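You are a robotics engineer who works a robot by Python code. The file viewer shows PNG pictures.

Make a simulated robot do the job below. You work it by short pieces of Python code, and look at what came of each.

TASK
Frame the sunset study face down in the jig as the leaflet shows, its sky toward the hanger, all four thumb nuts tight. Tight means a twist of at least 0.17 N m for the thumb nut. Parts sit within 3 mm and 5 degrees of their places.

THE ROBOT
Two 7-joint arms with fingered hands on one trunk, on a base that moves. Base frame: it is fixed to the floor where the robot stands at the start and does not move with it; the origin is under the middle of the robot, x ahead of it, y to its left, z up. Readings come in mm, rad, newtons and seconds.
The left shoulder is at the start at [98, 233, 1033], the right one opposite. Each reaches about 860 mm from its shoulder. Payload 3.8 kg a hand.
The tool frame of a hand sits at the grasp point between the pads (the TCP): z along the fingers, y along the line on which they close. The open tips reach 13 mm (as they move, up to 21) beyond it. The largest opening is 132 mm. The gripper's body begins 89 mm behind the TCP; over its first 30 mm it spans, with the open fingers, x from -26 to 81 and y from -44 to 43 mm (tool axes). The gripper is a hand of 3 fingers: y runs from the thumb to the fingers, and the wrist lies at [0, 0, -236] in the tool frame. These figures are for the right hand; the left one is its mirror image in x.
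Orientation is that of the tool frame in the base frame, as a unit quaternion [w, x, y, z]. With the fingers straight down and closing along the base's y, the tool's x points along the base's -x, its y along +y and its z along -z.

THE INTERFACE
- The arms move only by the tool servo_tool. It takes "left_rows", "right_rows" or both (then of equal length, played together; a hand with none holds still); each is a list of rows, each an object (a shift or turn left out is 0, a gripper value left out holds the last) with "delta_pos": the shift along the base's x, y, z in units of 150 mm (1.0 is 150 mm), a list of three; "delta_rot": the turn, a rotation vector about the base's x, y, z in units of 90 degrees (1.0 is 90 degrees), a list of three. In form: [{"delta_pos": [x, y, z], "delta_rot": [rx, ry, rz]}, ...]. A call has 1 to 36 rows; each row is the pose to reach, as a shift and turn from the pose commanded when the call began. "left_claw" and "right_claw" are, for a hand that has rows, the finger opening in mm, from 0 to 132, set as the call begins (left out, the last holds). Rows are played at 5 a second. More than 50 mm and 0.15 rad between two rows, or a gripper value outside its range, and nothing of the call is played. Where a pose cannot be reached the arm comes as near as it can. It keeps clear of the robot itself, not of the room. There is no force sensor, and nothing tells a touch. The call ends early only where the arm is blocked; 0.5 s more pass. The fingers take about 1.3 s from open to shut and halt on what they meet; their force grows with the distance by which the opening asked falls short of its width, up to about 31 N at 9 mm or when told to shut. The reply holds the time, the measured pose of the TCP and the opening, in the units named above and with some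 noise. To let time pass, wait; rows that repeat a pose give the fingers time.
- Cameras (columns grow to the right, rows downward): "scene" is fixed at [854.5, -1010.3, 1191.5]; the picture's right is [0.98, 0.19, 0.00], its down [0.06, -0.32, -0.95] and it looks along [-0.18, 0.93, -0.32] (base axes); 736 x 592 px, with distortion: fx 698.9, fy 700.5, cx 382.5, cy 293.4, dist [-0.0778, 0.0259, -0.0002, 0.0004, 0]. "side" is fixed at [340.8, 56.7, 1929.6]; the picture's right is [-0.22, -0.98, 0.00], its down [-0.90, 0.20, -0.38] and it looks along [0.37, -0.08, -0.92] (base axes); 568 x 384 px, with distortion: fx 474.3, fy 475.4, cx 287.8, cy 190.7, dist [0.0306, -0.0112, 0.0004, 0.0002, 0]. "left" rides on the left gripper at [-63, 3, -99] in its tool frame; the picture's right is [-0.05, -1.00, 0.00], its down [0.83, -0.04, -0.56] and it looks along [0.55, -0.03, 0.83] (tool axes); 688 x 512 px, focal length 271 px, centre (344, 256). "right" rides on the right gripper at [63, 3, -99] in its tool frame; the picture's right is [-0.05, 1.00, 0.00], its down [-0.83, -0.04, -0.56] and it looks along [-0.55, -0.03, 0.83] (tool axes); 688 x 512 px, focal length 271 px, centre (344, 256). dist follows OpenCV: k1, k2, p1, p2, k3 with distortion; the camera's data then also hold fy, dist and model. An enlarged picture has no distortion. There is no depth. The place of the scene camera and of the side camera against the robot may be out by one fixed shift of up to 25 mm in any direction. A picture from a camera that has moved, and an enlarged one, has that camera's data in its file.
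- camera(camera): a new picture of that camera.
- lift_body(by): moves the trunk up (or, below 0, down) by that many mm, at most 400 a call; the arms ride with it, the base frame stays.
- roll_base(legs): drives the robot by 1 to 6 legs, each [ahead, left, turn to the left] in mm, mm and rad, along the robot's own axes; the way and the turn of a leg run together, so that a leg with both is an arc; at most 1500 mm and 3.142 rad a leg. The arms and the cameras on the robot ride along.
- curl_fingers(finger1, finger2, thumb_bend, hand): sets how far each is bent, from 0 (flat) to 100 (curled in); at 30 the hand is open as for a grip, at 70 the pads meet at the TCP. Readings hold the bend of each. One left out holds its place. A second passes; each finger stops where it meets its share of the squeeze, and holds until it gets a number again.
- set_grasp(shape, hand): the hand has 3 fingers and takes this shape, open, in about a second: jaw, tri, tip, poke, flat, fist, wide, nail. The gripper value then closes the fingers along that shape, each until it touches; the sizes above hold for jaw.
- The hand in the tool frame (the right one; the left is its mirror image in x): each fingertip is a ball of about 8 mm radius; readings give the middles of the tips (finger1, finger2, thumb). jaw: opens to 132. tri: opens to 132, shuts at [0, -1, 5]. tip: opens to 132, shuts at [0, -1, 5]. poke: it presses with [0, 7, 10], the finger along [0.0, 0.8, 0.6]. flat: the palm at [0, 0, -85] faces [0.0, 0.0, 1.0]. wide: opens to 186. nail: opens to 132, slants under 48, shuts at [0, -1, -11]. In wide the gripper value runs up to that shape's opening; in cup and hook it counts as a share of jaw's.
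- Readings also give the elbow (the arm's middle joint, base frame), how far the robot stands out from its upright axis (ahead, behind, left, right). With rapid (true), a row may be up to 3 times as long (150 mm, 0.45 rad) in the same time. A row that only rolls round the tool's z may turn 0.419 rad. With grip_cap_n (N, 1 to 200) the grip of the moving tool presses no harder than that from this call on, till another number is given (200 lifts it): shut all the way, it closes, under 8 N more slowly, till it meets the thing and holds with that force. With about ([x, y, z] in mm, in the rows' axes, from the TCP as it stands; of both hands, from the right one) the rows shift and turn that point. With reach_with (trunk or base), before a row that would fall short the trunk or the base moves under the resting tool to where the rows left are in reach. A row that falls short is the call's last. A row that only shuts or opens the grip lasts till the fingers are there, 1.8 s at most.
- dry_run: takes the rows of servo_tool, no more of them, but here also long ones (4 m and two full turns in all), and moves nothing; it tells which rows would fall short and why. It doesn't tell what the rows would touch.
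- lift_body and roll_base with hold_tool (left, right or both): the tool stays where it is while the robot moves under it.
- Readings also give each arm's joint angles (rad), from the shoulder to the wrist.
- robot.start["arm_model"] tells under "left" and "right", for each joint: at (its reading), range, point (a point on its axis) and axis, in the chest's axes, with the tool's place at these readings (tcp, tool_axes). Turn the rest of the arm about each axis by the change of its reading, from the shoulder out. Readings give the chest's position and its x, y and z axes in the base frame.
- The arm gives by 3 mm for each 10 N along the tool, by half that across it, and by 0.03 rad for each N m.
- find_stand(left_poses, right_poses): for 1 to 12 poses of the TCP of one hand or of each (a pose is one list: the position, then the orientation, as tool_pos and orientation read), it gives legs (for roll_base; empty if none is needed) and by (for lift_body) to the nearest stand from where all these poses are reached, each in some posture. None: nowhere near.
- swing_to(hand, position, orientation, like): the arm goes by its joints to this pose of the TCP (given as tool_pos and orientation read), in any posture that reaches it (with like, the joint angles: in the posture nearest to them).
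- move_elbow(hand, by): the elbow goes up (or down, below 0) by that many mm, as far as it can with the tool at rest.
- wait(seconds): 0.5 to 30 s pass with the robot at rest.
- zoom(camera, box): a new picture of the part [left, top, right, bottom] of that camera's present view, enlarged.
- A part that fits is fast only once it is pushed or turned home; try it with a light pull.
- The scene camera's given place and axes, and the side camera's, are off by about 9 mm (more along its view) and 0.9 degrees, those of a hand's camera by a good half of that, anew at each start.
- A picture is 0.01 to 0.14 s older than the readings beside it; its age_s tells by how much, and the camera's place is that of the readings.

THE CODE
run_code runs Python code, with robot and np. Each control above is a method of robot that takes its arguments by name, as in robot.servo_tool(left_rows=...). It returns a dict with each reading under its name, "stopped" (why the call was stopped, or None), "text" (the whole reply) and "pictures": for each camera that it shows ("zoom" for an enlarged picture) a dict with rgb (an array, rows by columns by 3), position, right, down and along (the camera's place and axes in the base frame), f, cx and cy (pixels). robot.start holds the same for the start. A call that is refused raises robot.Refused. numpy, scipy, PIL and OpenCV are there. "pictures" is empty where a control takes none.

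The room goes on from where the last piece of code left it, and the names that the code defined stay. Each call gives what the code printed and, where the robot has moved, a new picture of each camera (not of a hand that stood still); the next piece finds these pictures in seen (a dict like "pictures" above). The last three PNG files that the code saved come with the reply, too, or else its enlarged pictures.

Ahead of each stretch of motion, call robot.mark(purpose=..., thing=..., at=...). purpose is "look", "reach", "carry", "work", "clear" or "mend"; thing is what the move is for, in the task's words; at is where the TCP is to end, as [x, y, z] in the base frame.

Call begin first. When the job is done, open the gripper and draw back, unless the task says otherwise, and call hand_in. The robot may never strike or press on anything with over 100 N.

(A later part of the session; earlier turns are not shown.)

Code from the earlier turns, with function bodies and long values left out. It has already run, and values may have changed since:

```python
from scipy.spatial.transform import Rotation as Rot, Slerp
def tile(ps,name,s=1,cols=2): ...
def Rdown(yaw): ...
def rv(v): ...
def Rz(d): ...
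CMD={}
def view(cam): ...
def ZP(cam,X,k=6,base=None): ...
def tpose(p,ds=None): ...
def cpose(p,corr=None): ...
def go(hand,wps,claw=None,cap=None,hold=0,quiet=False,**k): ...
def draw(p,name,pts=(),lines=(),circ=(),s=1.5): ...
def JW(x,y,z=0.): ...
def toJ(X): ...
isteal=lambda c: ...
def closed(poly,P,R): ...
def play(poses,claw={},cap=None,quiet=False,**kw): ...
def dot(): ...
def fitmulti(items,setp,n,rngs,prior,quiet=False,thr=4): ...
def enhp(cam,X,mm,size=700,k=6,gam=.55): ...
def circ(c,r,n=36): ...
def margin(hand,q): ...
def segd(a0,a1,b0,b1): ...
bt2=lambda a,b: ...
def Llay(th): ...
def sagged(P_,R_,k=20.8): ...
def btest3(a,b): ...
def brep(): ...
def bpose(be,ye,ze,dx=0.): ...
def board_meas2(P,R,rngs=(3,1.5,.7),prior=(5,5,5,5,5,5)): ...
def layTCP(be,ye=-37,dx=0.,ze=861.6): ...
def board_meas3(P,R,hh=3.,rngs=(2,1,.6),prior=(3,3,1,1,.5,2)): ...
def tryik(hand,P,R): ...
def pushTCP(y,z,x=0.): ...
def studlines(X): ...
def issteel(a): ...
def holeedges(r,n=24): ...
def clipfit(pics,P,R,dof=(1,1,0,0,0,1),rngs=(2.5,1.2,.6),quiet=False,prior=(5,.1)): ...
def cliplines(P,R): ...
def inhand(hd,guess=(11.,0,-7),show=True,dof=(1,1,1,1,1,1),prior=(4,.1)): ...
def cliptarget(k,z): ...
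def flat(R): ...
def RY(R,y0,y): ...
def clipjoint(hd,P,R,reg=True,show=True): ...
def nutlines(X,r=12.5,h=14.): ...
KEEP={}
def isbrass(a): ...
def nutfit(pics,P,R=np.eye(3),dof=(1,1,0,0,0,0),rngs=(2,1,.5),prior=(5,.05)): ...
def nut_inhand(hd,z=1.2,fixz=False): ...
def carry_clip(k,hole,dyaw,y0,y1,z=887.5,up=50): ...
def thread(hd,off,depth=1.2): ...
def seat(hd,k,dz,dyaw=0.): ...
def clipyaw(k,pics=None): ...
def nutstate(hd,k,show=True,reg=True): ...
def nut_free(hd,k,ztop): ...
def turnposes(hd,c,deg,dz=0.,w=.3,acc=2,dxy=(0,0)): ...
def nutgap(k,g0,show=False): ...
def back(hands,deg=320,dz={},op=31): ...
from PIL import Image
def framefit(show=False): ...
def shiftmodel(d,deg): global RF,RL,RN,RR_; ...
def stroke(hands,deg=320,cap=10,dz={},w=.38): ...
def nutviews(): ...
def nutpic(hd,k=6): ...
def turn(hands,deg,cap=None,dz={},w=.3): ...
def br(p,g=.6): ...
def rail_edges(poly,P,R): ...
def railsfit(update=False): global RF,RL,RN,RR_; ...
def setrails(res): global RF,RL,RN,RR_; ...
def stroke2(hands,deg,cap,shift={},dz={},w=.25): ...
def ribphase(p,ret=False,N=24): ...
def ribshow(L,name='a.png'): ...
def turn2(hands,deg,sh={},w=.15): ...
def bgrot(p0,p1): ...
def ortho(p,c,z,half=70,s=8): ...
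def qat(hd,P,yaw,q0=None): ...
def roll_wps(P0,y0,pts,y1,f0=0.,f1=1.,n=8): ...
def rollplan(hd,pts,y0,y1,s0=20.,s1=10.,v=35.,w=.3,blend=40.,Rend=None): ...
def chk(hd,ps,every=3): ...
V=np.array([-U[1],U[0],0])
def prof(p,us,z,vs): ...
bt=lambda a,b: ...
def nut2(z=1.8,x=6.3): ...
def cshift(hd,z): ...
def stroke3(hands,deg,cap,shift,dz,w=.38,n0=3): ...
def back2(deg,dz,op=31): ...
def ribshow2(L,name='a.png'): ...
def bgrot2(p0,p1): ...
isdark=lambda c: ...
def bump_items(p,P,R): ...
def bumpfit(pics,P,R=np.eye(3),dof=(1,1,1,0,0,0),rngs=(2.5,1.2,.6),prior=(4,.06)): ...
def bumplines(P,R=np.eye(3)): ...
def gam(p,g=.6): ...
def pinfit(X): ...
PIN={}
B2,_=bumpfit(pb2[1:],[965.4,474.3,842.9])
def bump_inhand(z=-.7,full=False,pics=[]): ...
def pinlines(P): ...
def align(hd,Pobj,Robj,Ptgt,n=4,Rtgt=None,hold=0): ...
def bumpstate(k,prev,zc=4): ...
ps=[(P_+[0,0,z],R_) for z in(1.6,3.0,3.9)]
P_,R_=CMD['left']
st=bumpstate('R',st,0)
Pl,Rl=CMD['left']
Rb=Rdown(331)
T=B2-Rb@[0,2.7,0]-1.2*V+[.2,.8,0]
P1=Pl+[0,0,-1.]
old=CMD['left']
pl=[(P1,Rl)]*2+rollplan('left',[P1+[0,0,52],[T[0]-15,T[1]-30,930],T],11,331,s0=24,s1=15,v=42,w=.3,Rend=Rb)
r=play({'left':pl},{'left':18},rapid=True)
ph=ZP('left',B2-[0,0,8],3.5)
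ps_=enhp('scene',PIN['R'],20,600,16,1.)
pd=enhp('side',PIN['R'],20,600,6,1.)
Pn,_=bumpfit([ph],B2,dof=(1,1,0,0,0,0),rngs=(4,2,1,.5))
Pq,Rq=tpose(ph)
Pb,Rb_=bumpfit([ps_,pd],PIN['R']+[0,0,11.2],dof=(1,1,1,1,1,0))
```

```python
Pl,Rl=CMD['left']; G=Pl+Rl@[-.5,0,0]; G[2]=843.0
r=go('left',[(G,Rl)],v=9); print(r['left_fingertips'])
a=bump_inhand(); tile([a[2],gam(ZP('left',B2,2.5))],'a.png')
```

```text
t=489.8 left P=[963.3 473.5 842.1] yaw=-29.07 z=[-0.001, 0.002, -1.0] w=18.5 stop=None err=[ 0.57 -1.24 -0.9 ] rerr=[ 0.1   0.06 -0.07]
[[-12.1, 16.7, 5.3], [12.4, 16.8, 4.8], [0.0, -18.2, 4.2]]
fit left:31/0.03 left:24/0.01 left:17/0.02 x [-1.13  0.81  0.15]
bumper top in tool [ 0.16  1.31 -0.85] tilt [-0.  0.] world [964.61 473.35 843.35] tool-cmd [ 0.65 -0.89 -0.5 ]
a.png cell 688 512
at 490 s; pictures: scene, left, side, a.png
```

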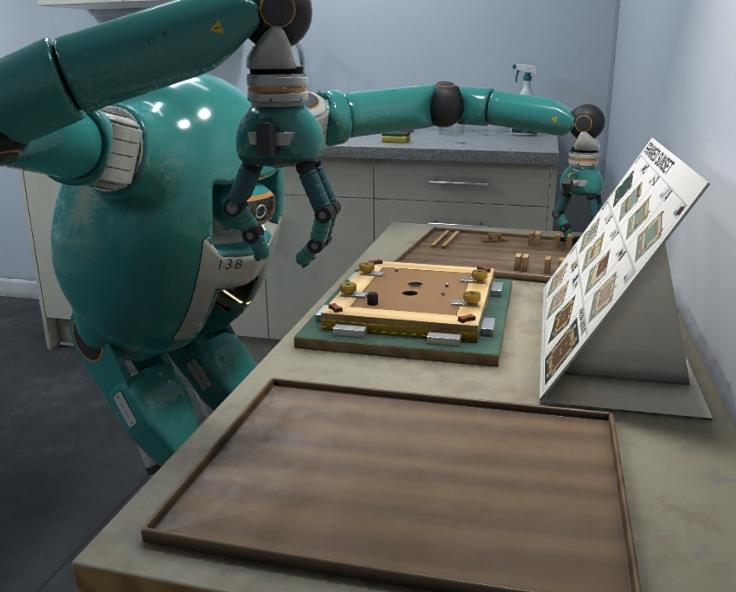

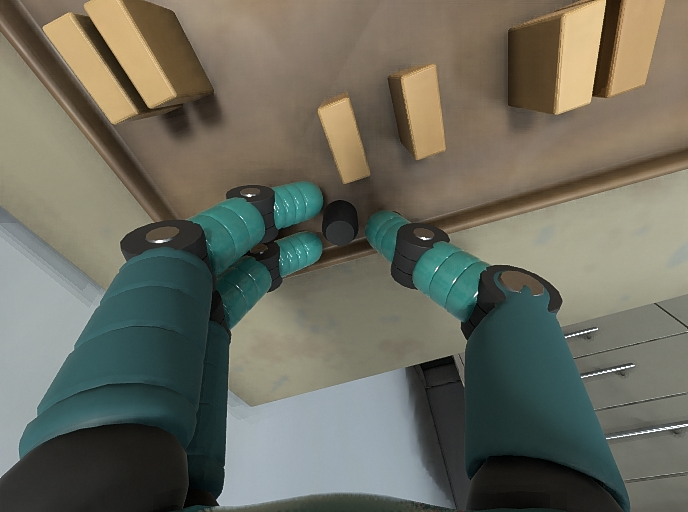

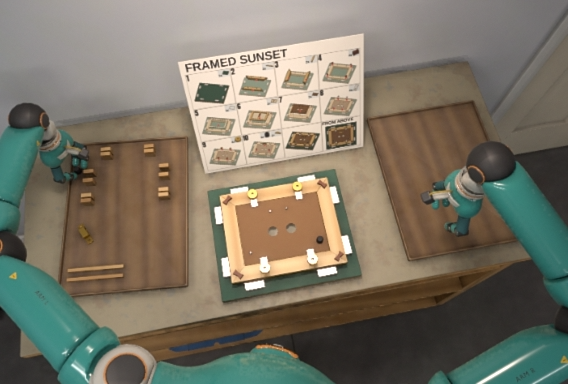

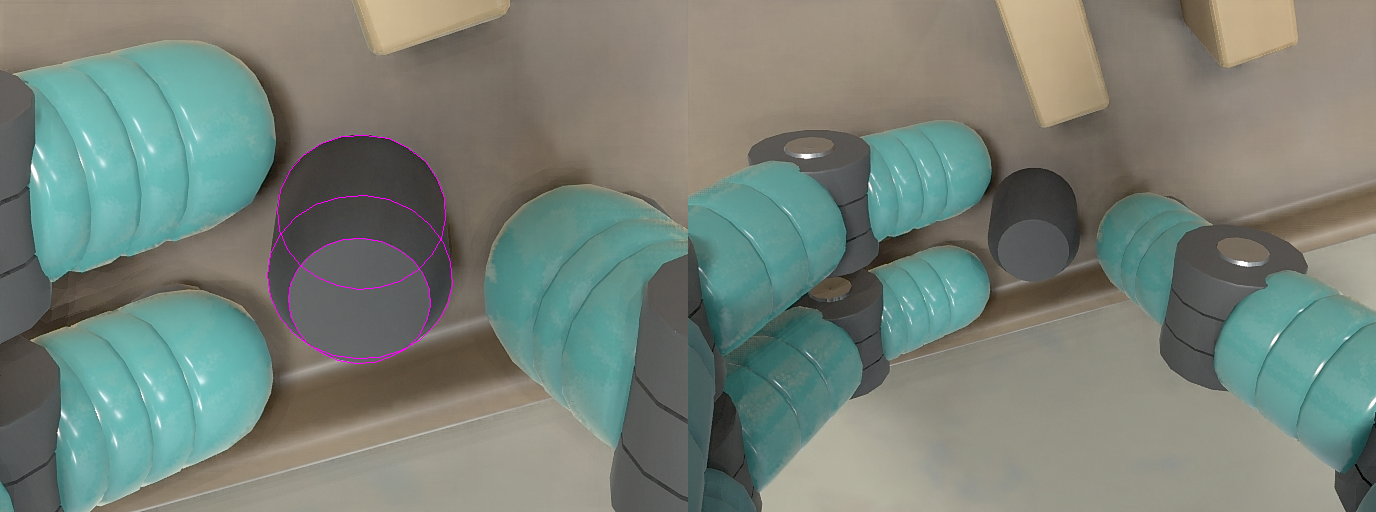

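```python
Pl,Rl=CMD['left']
r=play({'left':[(Pl+Rl@[-.5,-.4,0],Rl)]*2},{'left':0},12); print(r['left_fingertips'])
a=bump_inhand(-1.1,True); i0=a[2]; Pq,Rq=tpose(view('left')); prev=(a[0],a[1],None,a[3],Rq.T@a[1])
assert 2<r['left_grip_width']<13 and abs(a[3][0])<1.8 and np.abs(np.degrees(a[1][:2,2])).max()<7
PIN['L']=pinfit(JW(-48,82,870.8)); print(PIN['L'],toJ(PIN['L']))
R1=Rdown(165); zo=R1@prev[4][:,2]; ax=np.cross(zo,[0,0,1.]); R1=rv(ax*.85)@R1
T=PIN['L']+[0,0,3.5+17]-R1@a[3]+[.5,.8,1.]
Pl,Rl=CMD['left']
pl=rollplan('left',[Pl+[0,0,72],[T[0]+15,T[1]+22,930],T],331,165,s0=35,s1=25,v=42,w=.25,Rend=R1); chk('left',pl)
robot.mark(purpose='carry',thing='bumper',at=[float(v) for v in T])
r=play({'left':pl},rapid=True); print(r['left_fingertips'])
st=bumpstate('L',prev,7)
```

```text
t=491.1 left P=[961.7 472.8 842.7] yaw=-29.07 z=[-0.001, 0.002, -1.0] w=5.3 stop=None err=[-0.43 -1.7  -0.3 ] rerr=[ 0.1   0.06 -0.07]
[[-11.9, 9.1, 4.7], [11.9, 11.9, 5.8], [-0.4, -11.3, 3.7]]
fit left:27/0.02 left:9/0.01 left:2/0.01 x [ 0.53  0.74 -0.06  0.36  5.64]
bumper top in tool [ 0.91  2.81 -1.04] tilt [1.39 2.93] world [964.35 472.98 844.18] tool-cmd [-0.68 -0.95  0.14]
[646.53  81.22 870.53] [-47.4   82.14 870.53]
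left 17 rows; max step [40.47  0.25] end q [ 1.9   1.02 -1.17  2.15 -1.42  1.6   1.64] maxerr 0.0
t=495.0 left P=[648.   82.  890.5] yaw=164.93 z=[-0.05, -0.011, -0.999] w=4.4 stop=None err=[-1.92 -0.16 -0.34] rerr=[-0.11  0.15 -0.04]
[[-11.7, 7.7, 4.8], [11.7, 10.4, 6.3], [-0.4, -11.3, 3.7]]
fit left:68/0.09 left:103/0.04 left:113/0.03 left:114/0.04 left:25/0.01 left:52/0.09 left:2/0.02 left:27/0.08 left:6/0.14 x [ 0.76 -1.13 -0.06  0.01 -0.15  0.19]
fit left:22/0.02 left:1/0.08 scene:8/0.03 scene:24/0.04 scene:6/0.07 x [-0.3  -0.22  0.06  0.49 -0.52]
in tool [ 1.19  3.04 -1.08] tilt world [-0.72 -0.2 ] bottom-pin [-0.06 -0.08  4.26] gap 9.99 tool-cmd [-0.48 -0.73 -0.3 ]
a.png cell 688 650
at 495 s; pictures: scene, left, side, a.png
```

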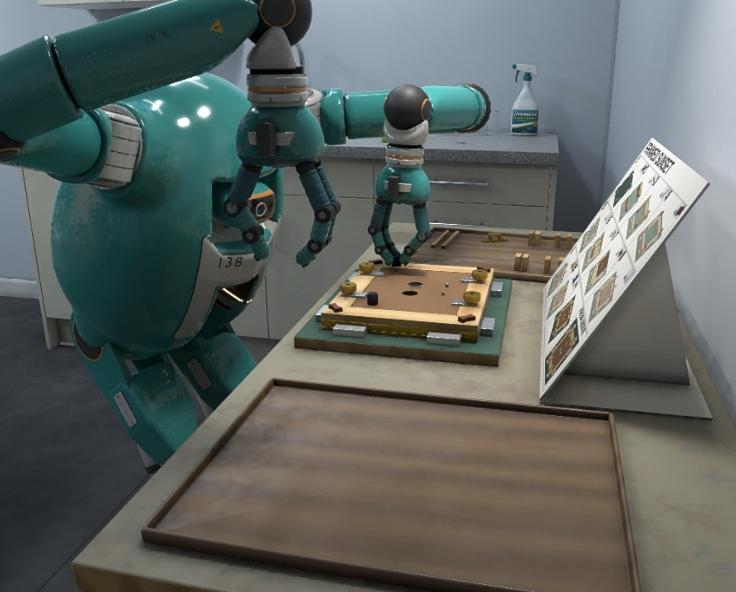

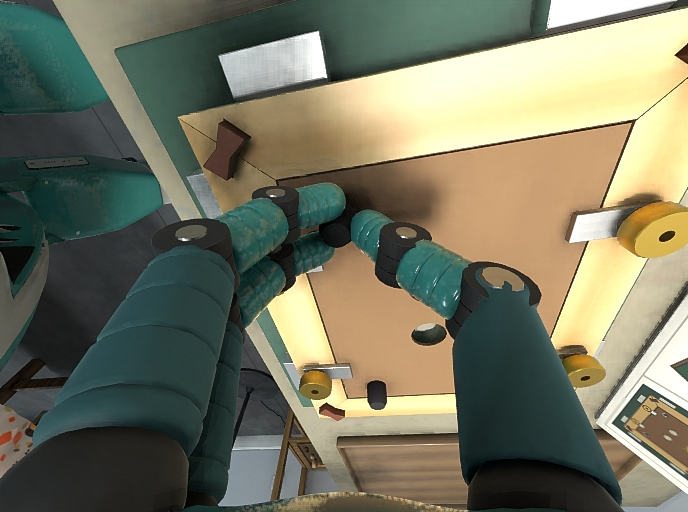

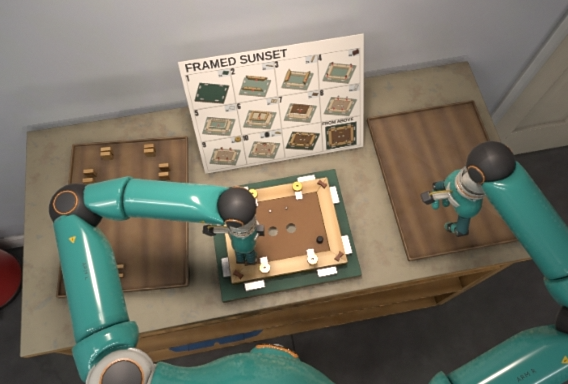

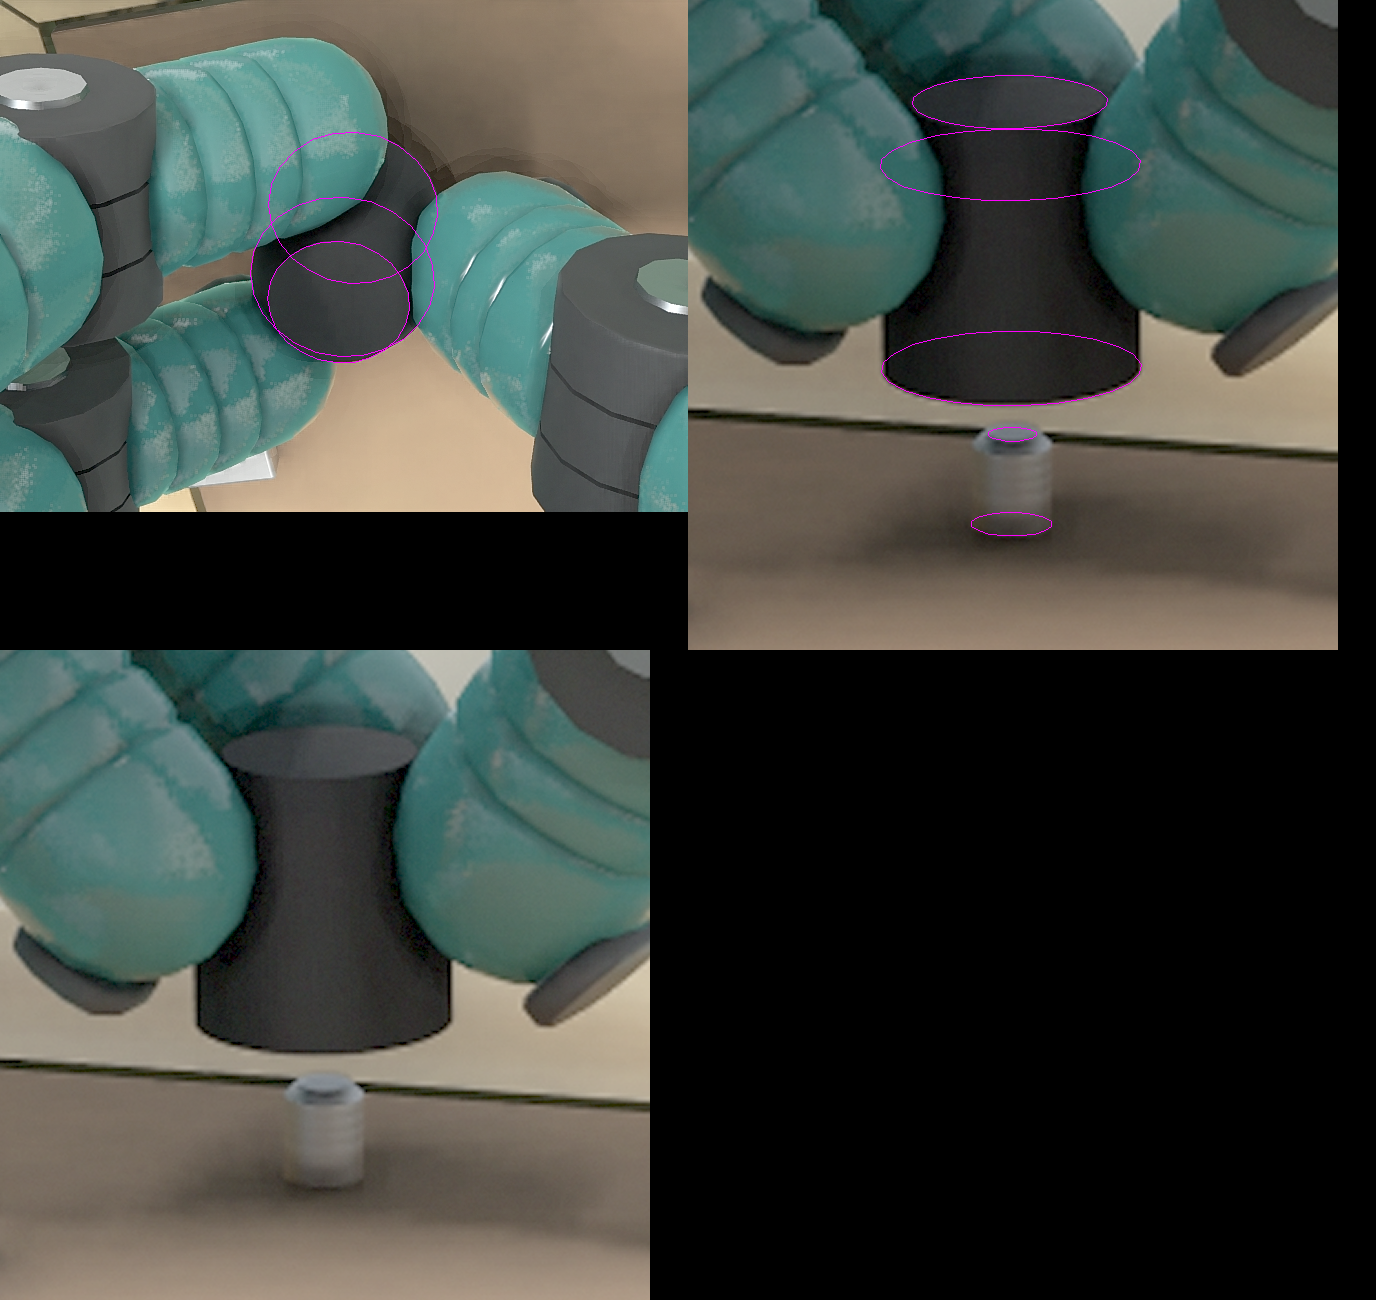

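```python
P_,R_=CMD['left']
ps=[(P_+[0,.15,-z],R_) for z in(1.2,3,4.6,6,7.5,9,9.9)]
robot.mark(purpose='carry',thing='bumper',at=[float(v) for v in ps[-1][0]])
r=play({'left':ps}); print(r['left_fingertips'])
st=bumpstate('L',st,0); gap=st[2][2]-864.8
if gap<1.3 and np.linalg.norm((st[2]-PIN['L'])[:2])<1.2:
    P_,R_=CMD['left']; dz=3.5+max(0,gap-.2)
    ps=[(P_+[0,0,-dz*f],R_) for f in(.35,.72,1,1)]
    robot.mark(purpose='work',thing='bumper',at=[float(v) for v in ps[-1][0]])
    r=play({'left':ps}); st=bumpstate('L',st,0)
```

```text
t=496.8 left P=[650.1  81.6 880.8] yaw=164.92 z=[-0.049, -0.012, -0.999] w=4.1 stop=None err=[ 0.18 -0.71 -0.14] rerr=[-0.2   0.08 -0.04]
[[-11.7, 7.7, 4.8], [11.7, 10.4, 6.3], [-0.4, -11.3, 3.7]]
fit left:61/0.06 left:87/0.03 left:116/0.05 left:114/0.04 left:22/0.03 left:48/0.14 left:2/0.01 left:27/0.07 left:1/0.15 x [-0.46 -0.07 -0.55 -0.01 -0.15  0.18]
fit left:21/0.02 left:1/0.42 scene:9/0.03 scene:17/0.05 scene:3/0.09 x [ 0.08 -0.07 -0.08 -0.51  0.59]
in tool [ 1.24  2.95 -1.01] tilt world [-0.4   0.12] bottom-pin [ 0.44  0.09 -5.9 ] gap -0.17 tool-cmd [ 0.04 -0.54 -0.48]
a.png cell 688 650
t=497.8 left P=[648.6  80.9 879.7] yaw=164.86 z=[-0.049, -0.012, -0.999] w=4.2 stop=None err=[-1.32 -1.41  2.26] rerr=[-0.2   0.08 -0.11]
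fit left:63/0.08 left:86/0.02 left:110/0.03 left:115/0.05 left:22/0.03 left:49/0.08 left:2/0.01 left:27/0.07 x [ 0.75  0.24 -0.22 -0.08 -0.14  0.27]
fit left:20/0.03 left:5/0.12 scene:6/0.06 scene:11/0.19 scene:1/0.21 x [ 0.18  0.07  0.64  1.9  -4.62]
in tool [ 1.14  2.82 -1.66] tilt world [-3.05 -0.87] bottom-pin [ 1.04  0.28 -6.27] gap -0.55 tool-cmd [-0.32 -0.72  1.98]
a.png cell 688 650
at 498 s; pictures: scene, left, side, a.png
```

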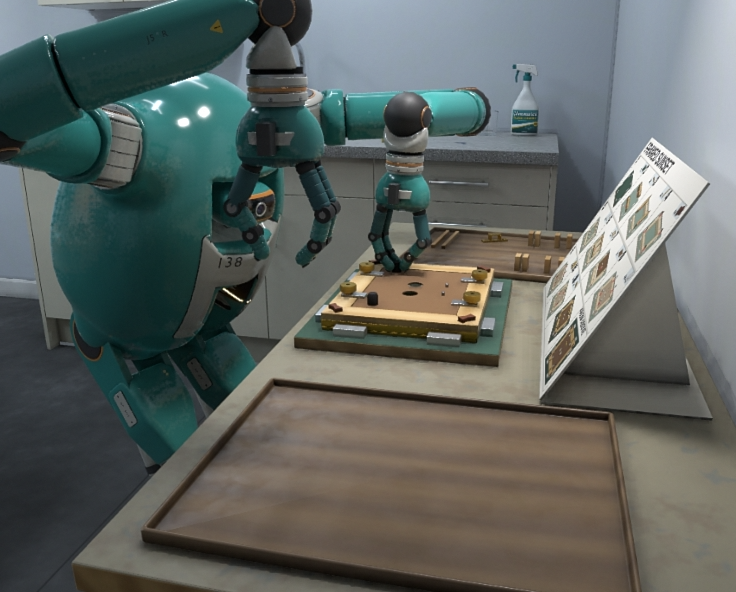

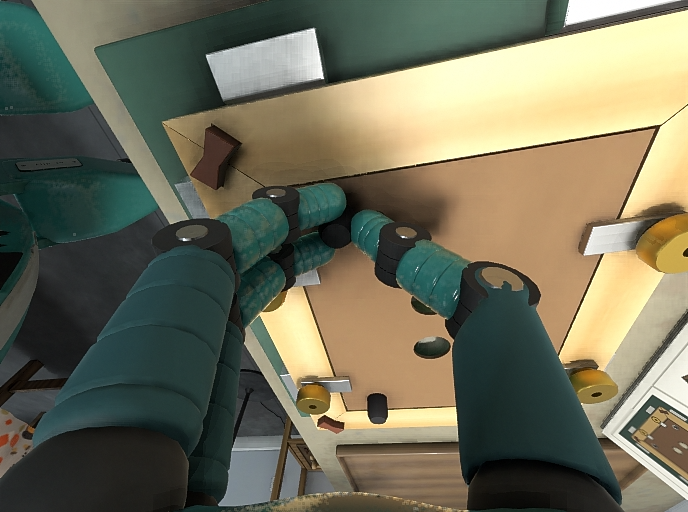

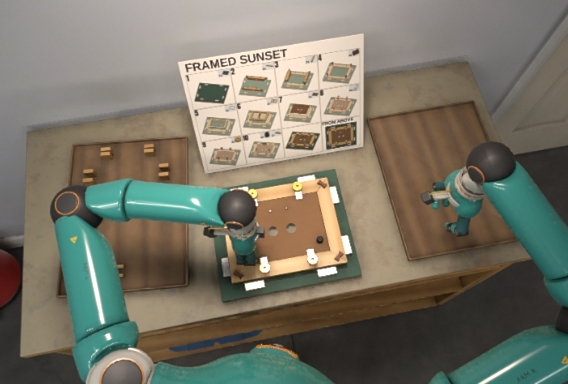

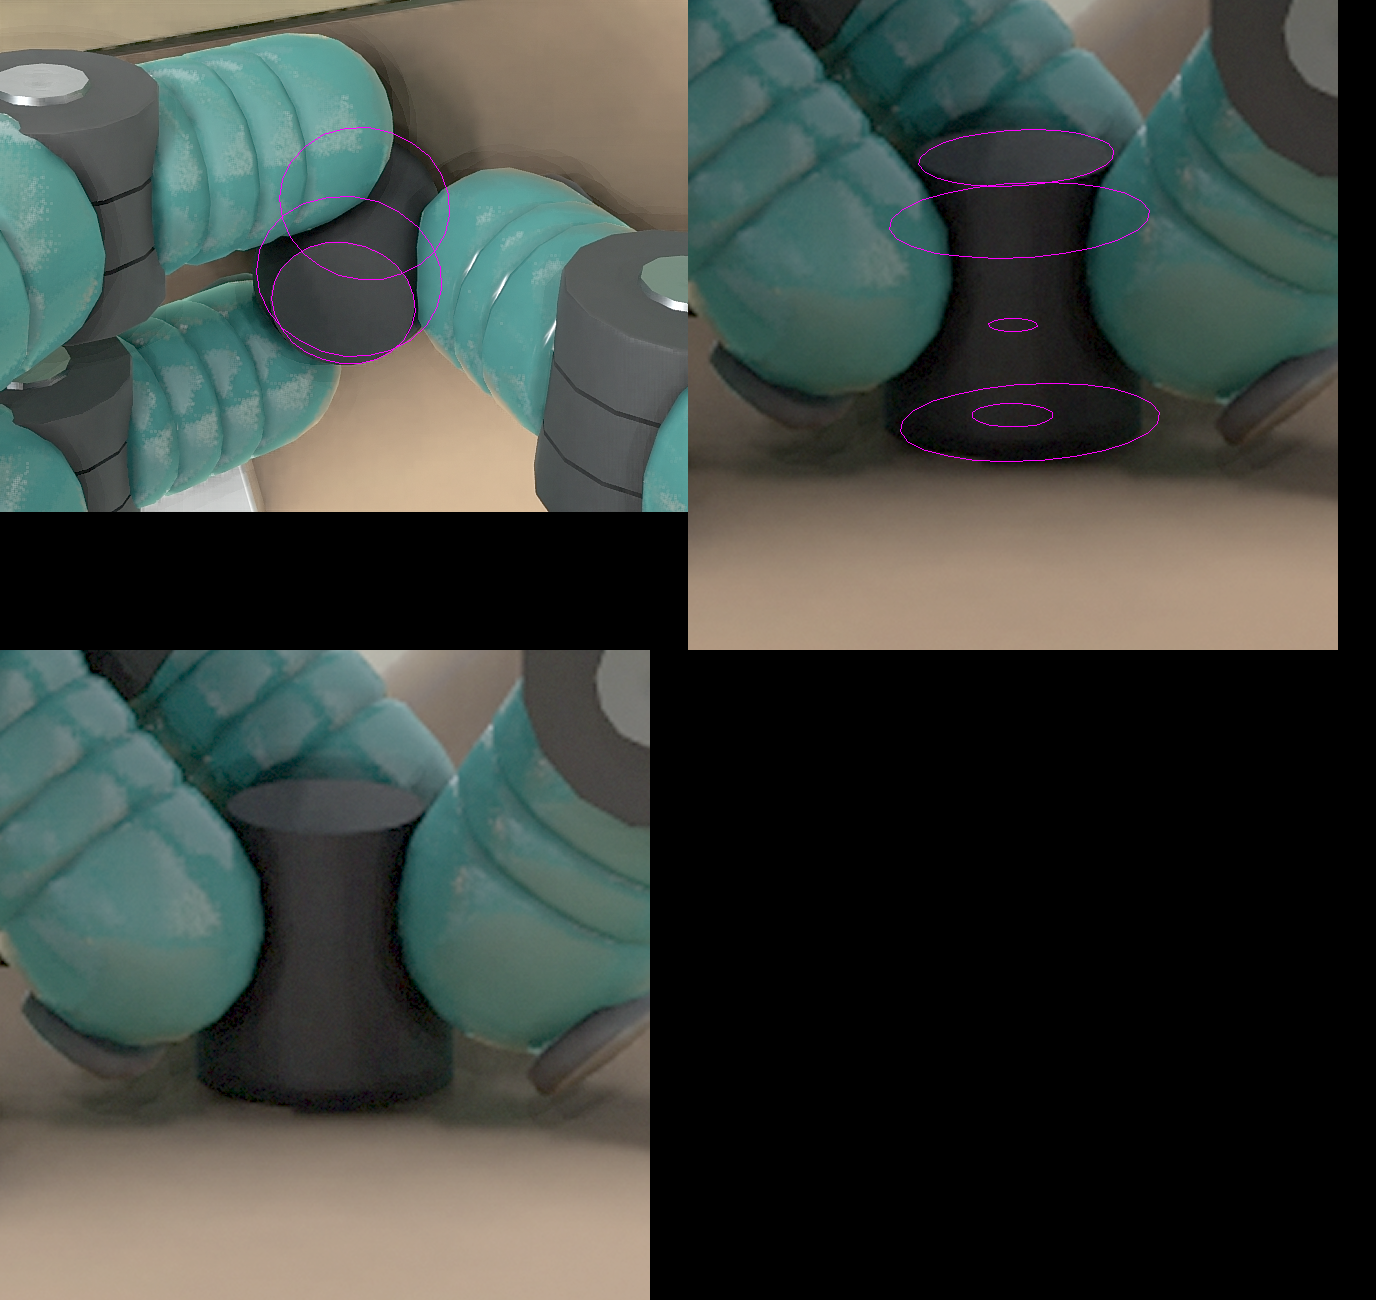

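```python
P_,R_=CMD['left']
r=play({'left':[(P_+[0,0,z],R_) for z in(1.6,3.3,4.6,5.4)]}); print(r['left_fingertips'])
st=(None,None,None,np.array([1.2,2.95,-.6]),prev[4])
st=bumpstate('L',st,0)
```

```text
t=498.8 left P=[648.7  81.1 880.9] yaw=164.76 z=[-0.05, -0.01, -0.999] w=4.1 stop=None err=[-1.22 -1.21 -1.94] rerr=[-0.11  0.15 -0.2 ]
[[-11.7, 7.7, 4.8], [11.8, 10.8, 6.0], [-0.4, -11.3, 3.7]]
fit left:64/0.07 left:88/0.05 left:115/0.05 left:114/0.04 left:23/0.03 left:49/0.16 left:2/0.01 left:27/0.06 left:1/0.12 x [ 0.59 -1.15 -0.99 -0.01 -0.12  0.31]
fit left:19/0.03 left:1/0.39 scene:11/0.04 scene:10/0.05 scene:5/0.05 x [ 0.08 -0.09  0.22 -0.46  0.47]
in tool [ 1.27  2.86 -0.83] tilt world [-0.12  0.34] bottom-pin [ 0.1  -0.96 -5.74] gap -0.02 tool-cmd [-0.28 -1.48 -2.04]
a.png cell 688 650
at 499 s; pictures: scene, side, a.png
```

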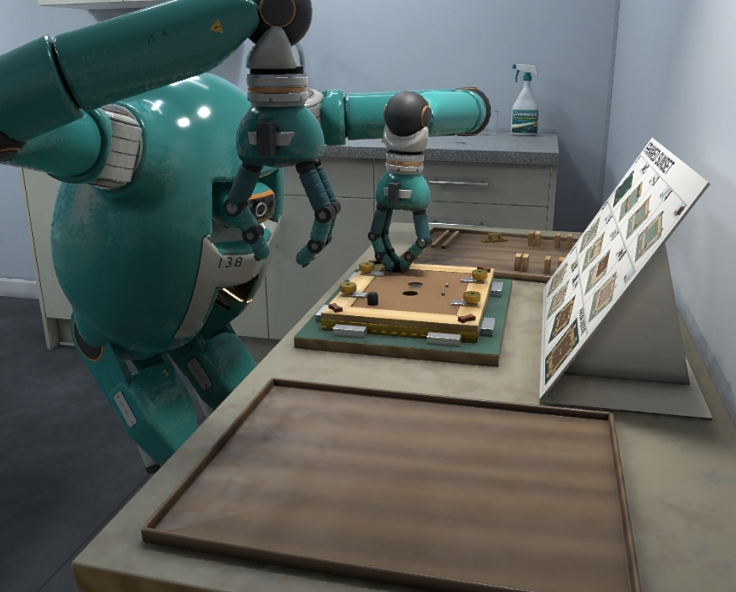

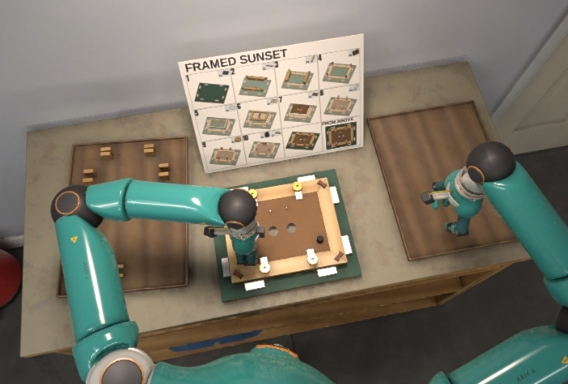

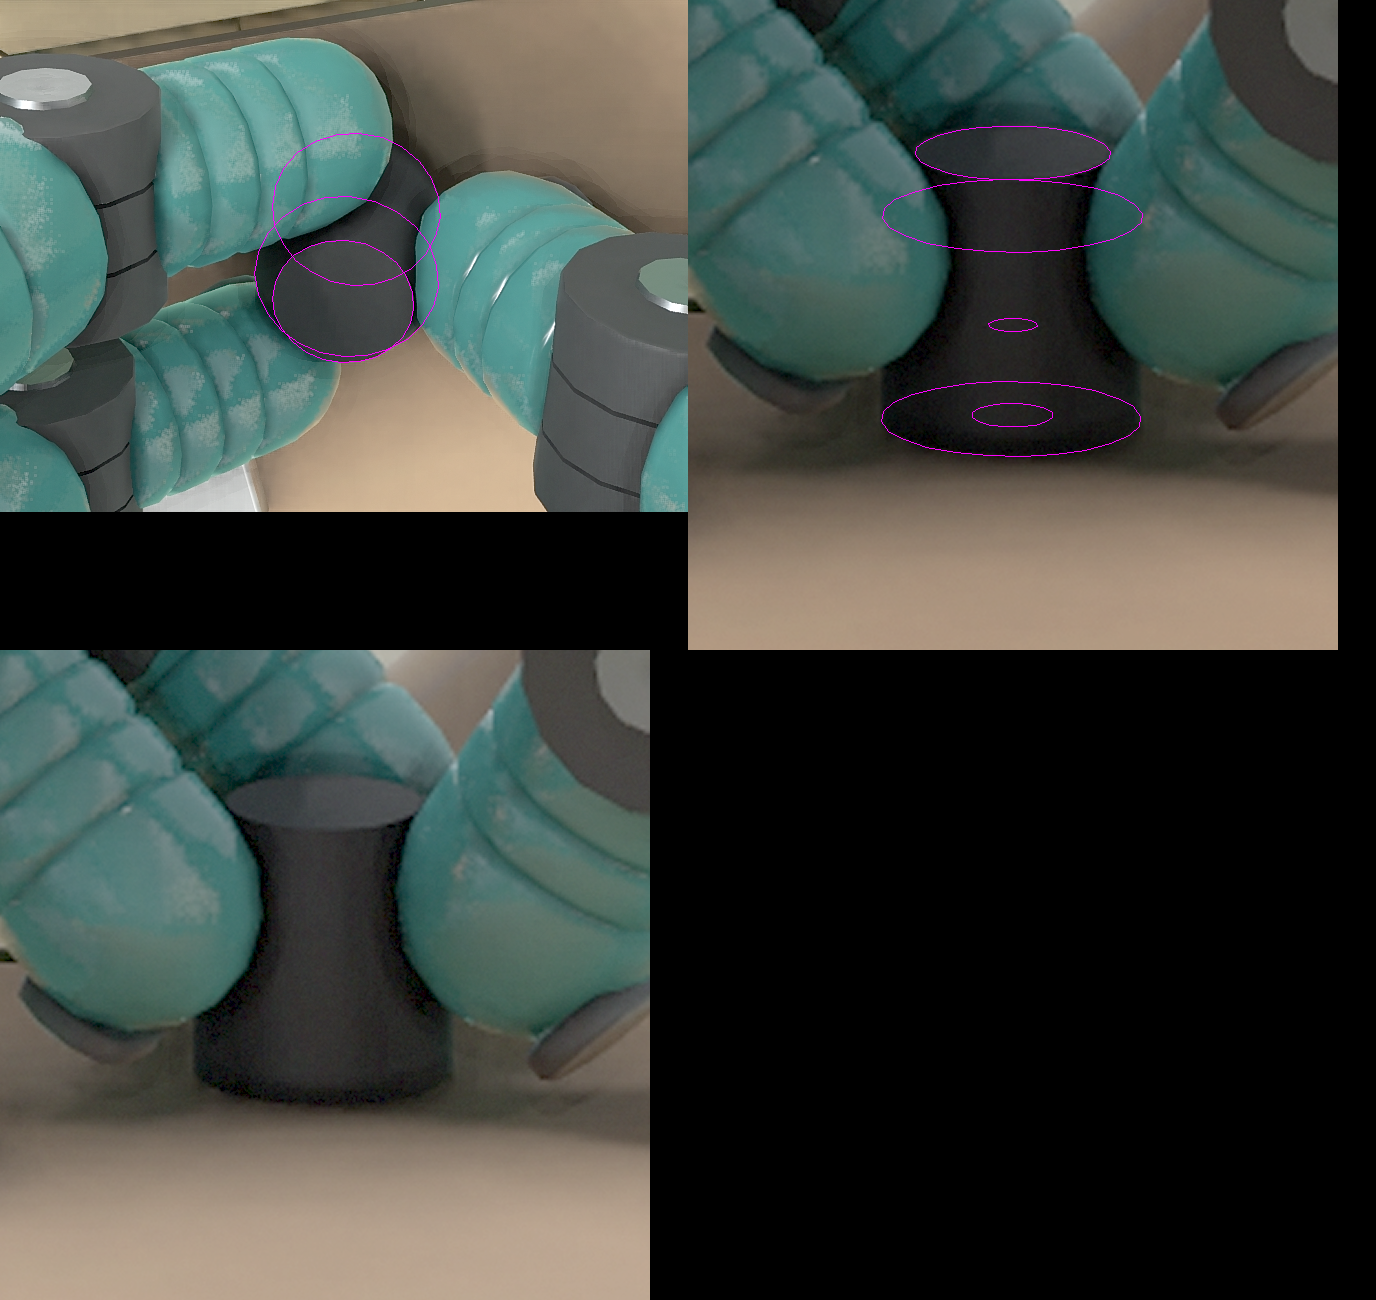

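```python
HP=np.array([791.65,465.35,825.8]); HR_=Rz(24.7)
def tilted(yaw,t=3.): R=Rdown(yaw); return rv(R[:,0]*np.radians(-t))@R
Rh=tilted(114.7); print(Rh[:,2],Rh[:,1])
if Rh[:,2]@Rdown(114.7)[:,1]<0: Rh=tilted(114.7,-3); TS=-1
else: TS=1
print(TS,Rh[:,2]@Rdown(114.7)[:,1])
T=HP+[.5,.8,0]-Rh@[0,0,4.2]; T[2]=874
Pl,Rl=CMD['left']; P1=Pl+[0,0,-1.2]; old=CMD['left']; CMD['left']=(P1,Rl)
pl=[(P1,Rl)]*2+rollplan('left',[P1+[0,0,48],[T[0]-8,T[1]-20,915],T],165,114.7,s0=24,s1=15,v=42,w=.14,Rend=Rh); CMD['left']=old; chk('left',pl)
robot.mark(purpose='reach',thing='hanger',at=[float(v) for v in T])
r=play({'left':pl},{'left':24}); print(r['left_fingertips'],r['left_joint angles'])
def rect(l,w,z): return np.array([[l/2,w/2,z],[-l/2,w/2,z],[-l/2,-w/2,z],[l/2,-w/2,z]],float)
HL_,HW,HT,HB_,HH=56.,14.,4.,25.,17.
def hanglines(P,R): return [P+np.vstack([q,q[:1]])@R.T for q in(rect(HL_,HW,HT),rect(HB_,HW,HH))]+[closed(circ((s*20,0),2.8,16),P+R[:,2]*HT,R) for s in(1,-1)]
ph=ZP('left',HP+[0,0,8],3); ps_=enhp('scene',HP+[0,0,12],45,700,10,1.)
tile([draw(gam(q),None,lines=hanglines(HP,HR_),s=1) for q in(ph,ps_)],'a.png'); Image.fromarray(br(ph)).resize((1376,1024),Image.BICUBIC).save('b.png')
ps2=enhp('scene',PIN['L'],20,600,16,1.); pd=enhp('side',PIN['L'],20,600,6,1.)
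Pb,Rb_=bumpfit([ps2,pd],PIN['L']+[0,0,11.2],dof=(1,1,1,1,1,0)); print('second bumper',Pb-PIN['L'],Pb[2]-17,np.degrees(Rb_[:2,2]))
for k,j in(('HL',(45,20)),('HR',(45,-20))):
    PIN[k]=pinfit(JW(*j,870.8)); print(k,PIN[k],toJ(PIN[k]))
```

```text
[-0.02  0.05 -1.  ] [-0.42  0.91  0.05]
1 0.052335956242943835
left 16 rows; max step [40.07  0.1 ] end q [ 1.49  1.99 -1.22  1.9  -1.33  1.36 -0.5 ] maxerr 0.0
t=502.4 left P=[792.  464.9 873.4] yaw=114.85 z=[-0.019, 0.047, -0.999] w=23.9 stop=None err=[-0.24 -1.05 -0.6 ] rerr=[-0.02 -0.2   0.14]
[[-11.6, 20.1, 4.6], [11.6, 20.2, 4.7], [-0.1, -20.5, 3.2]] [1.443, 2.0, -1.166, 1.899, -1.319, 1.354, -0.501]
a.png cell 700 700
fit scene:25/0.03 scene:24/0.03 scene:20/0.05 side:36/0.04 side:24/0.10 side:18/0.13 x [ 0.38 -1.26  0.06  0.36 -0.13]
second bumper [ 0.38 -1.26 11.26] 864.7866751264086 [-0.08 -0.21]
HL [737.95  15.18 870.61] [ 45.78  18.6  870.61]
HR [736.66 -24.79 870.62] [ 45.57 -21.39 870.62]
at 502 s; pictures: scene, left, side, a.png, b.png
```

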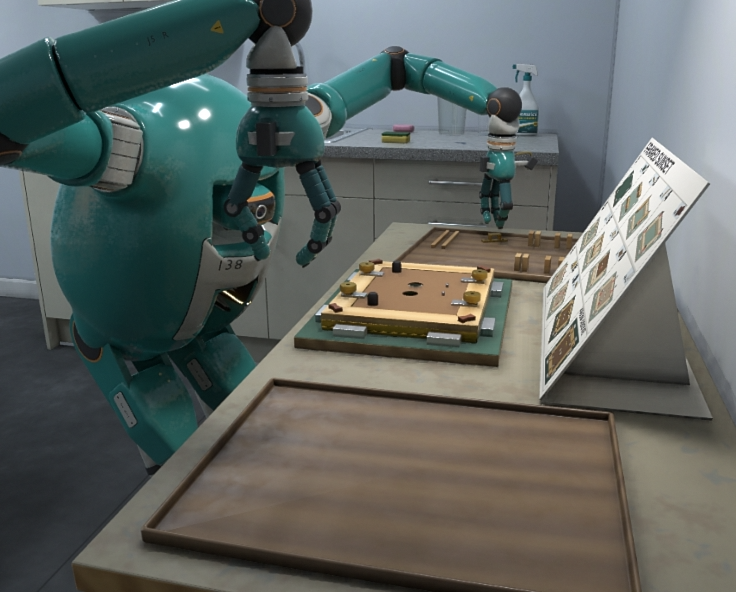

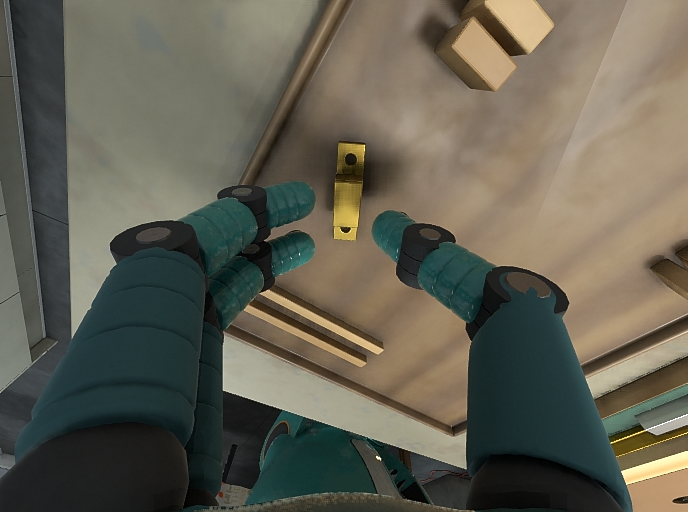

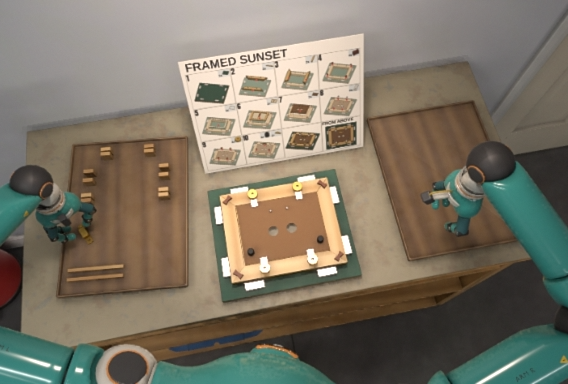

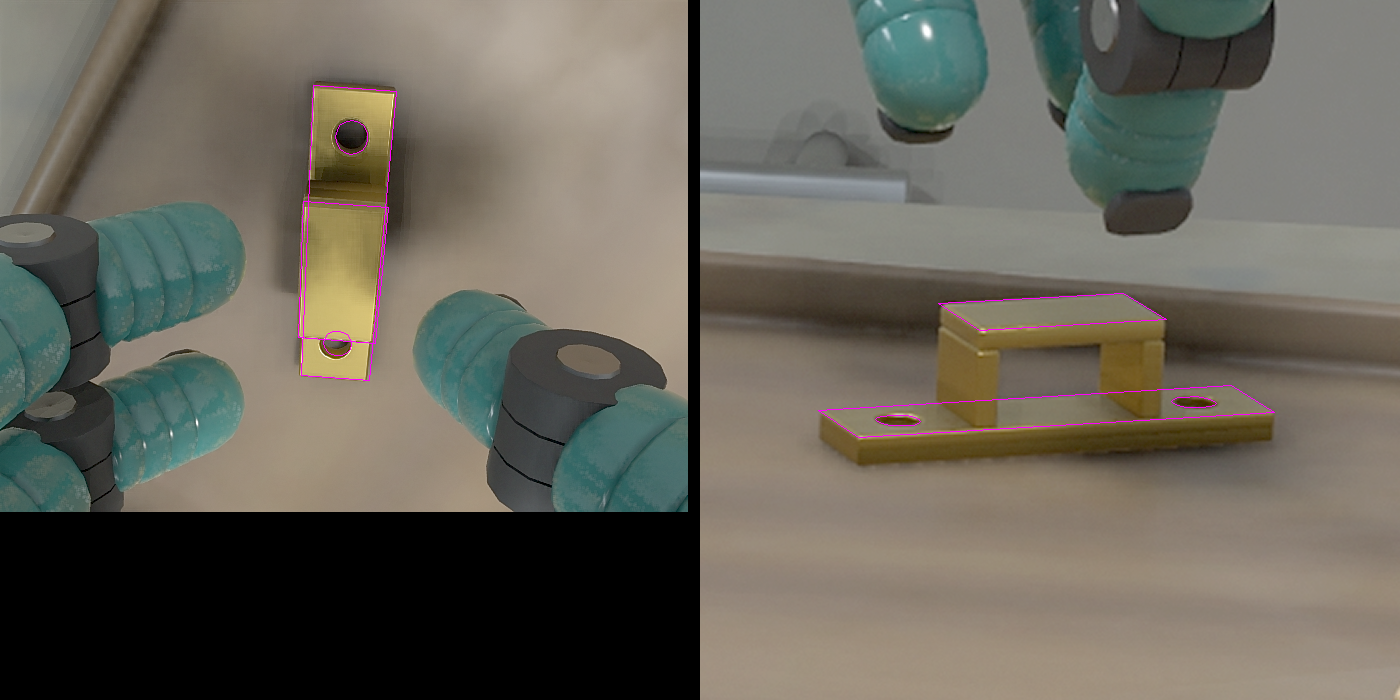

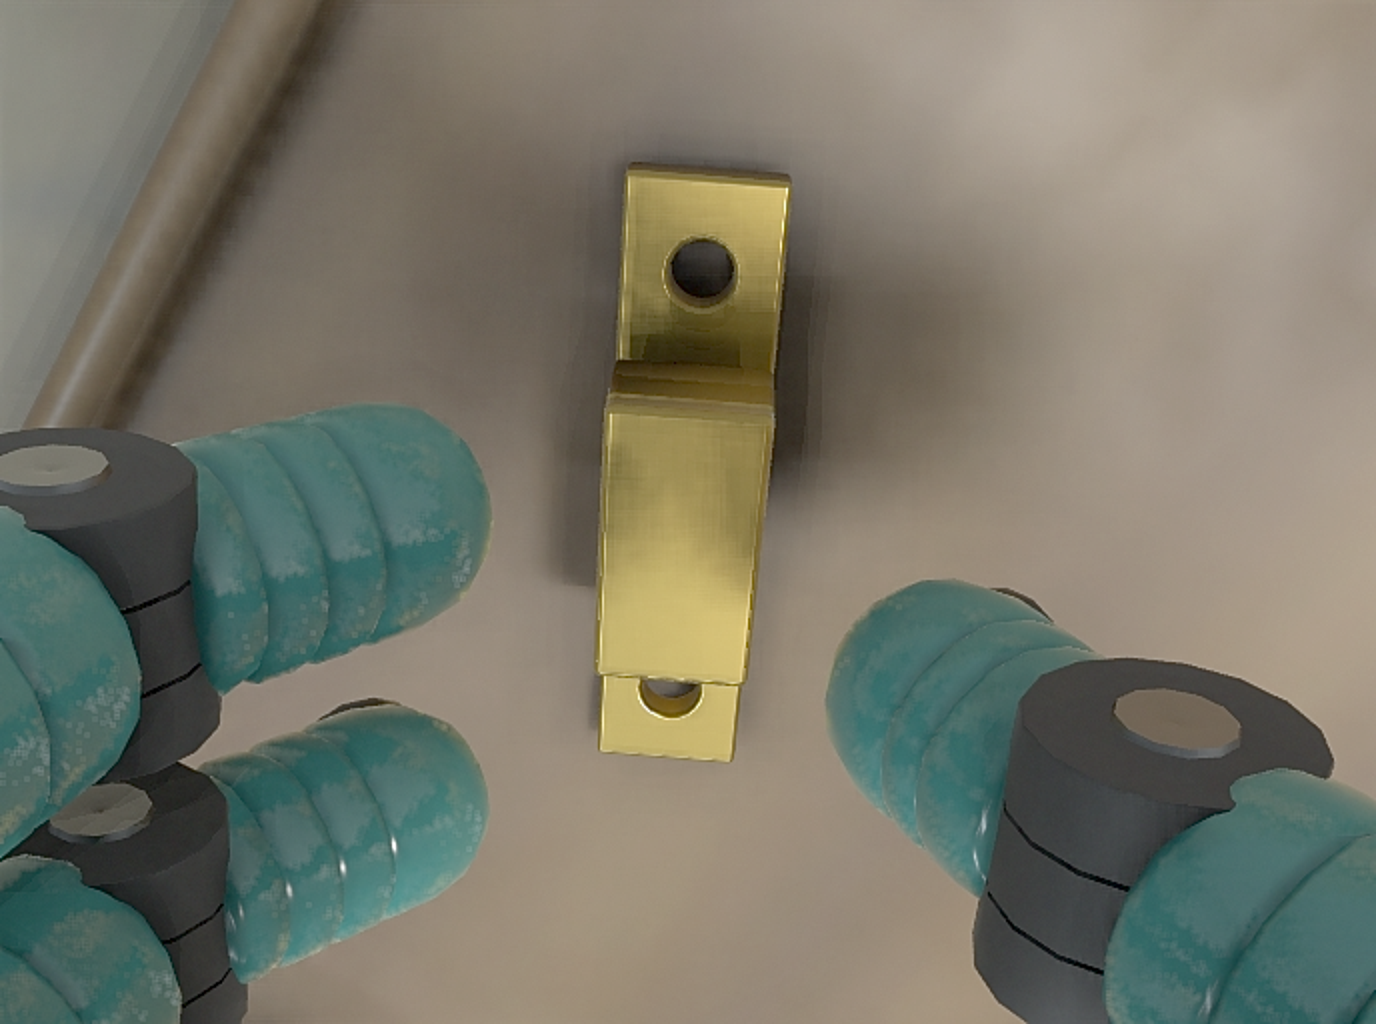

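```python
def box_sil(c,h,cam,step=1.2):
    X=[];T=[];N=[]
    for ax in range(3):
        i,j=[k for k in range(3) if k!=ax]
        for si in(1,-1):
            for sj in(1,-1):
                e=np.array(c,float); e[i]+=si*h[i]; e[j]+=sj*h[j]
                if (si*(cam[i]-e[i])>0)==(sj*(cam[j]-e[j])>0): continue
                n=np.zeros(3); n[i]=-si; n[j]=-sj; n/=np.sqrt(2); t=np.eye(3)[ax]
                for s in np.arange(-h[ax]+.8,h[ax]-.7,step): X.append(e+t*s+n*.12); T.append(t); N.append(n)
    return np.array(X),np.array(T),np.array(N)
isb2=lambda c:c[0]>c[2]*1.75+4 and c[1]>c[2]*1.45+2 and c[1]>.72*c[0]
def hang_items(p,P,R):
    cam=(cpose(p)[0]-P)@R; t=lambda a,b:isb2(a) and not isb2(b) and not isteal(b)
    out=[(p,*box_sil([0,0,HT/2],[HL_/2,HW/2,HT/2],cam),t),(p,*box_sil([0,0,HH-1.5],[HB_/2,HW/2,1.5],cam),t)]
    for s in(1,-1): out.append((p,*box_sil([s*11,0,9],[1.5,HW/2,5],cam),t))
    return out
def hangfit(pics,P,R,dof=(1,1,1,1,1,1),rngs=(2,1,.5),prior=(3,.04)):
    dof=np.array(dof,bool); P=np.array(P,float); c=R@[0,0,14.]
    def setp(x): d=np.zeros(6); d[dof]=x; D=rv(d[3:]/100); return P+d[:3]+c-D@c,D@R
    return fitmulti(lambda P_,R_:[i for p in pics for i in hang_items(p,P_,R_)],setp,dof.sum(),rngs,np.array([prior[0]]*3+[prior[1]*100]*3)[dof],thr=3)
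Ph,Rh_=hangfit([ph],HP,HR_,dof=(1,1,0,0,0,1)); Pq,Rq=tpose(ph); print(Ph,np.degrees(np.arctan2(Rh_[1,0],Rh_[0,0])))
Ps,Rs_=hangfit([ps_,KEEP['hang3'][1]],HP,HR_); print(Ps,np.degrees(np.arctan2(Rs_[1,0],Rs_[0,0])),np.degrees(Rs_[:2,2]))
Pl,Rl=CMD['left']; want=Ph+[0,0,15.5]-Rl@[0,0,4.2]; d=want-Pq; print(d)
G=Pl+d
robot.mark(purpose='reach',thing='hanger',at=[float(v) for v in G])
r=go('left',[(G,Rl)],v=9); print(r['left_fingertips'])
ph=ZP('left',HP+[0,0,8],3); ps_=enhp('scene',HP+[0,0,12],45,700,10,1.)
Ph,Rh_=hangfit([ph],HP,HR_,dof=(1,1,1,0,0,1)); Pq,Rq=tpose(ph); print('bar centre in tool',(Ph+[0,0,15.5]-Pq)@Rq,Rh_[:,0]@Rq,Ph)
tile([draw(gam(q),None,lines=hanglines(Ph,Rh_),s=1) for q in(ph,ps_)],'a.png')
```

```text
fit left:99/0.17 left:57/0.11 left:11/0.25 left:19/0.17 x [-0.07  0.24 -1.03]
[791.58 465.59 825.8 ] 24.111608360714204
fit scene:18/0.15 scene:16/0.14 scene:11/0.21 scene:15/0.12 side:46/0.03 side:27/0.08 side:2/0.31 x [ 0.14  0.49 -0.43  4.19  2.08 -0.7 ]
[791.5  466.43 825.39] 24.30302548575964 [ 1.18 -2.4 ]
[ -0.64  -0.94 -28.33]
t=503.8 left P=[791.3 463.4 844. ] yaw=114.85 z=[-0.019, 0.047, -0.999] w=23.9 stop=None err=[-0.3  -1.61 -1.67] rerr=[-0.02 -0.2   0.14]
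[[-11.6, 20.1, 4.6], [11.6, 20.2, 4.7], [-0.1, -20.5, 3.2]]
fit left:88/0.13 left:57/0.10 left:10/0.19 left:17/0.23 x [ 0.97 -0.9  -0.04 -0.14]
bar centre in tool [-0.12  0.4   2.34] [-1. -0.  0.] [792.62 464.45 825.76]
a.png cell 700 700
at 504 s; pictures: scene, left, side, a.png
```

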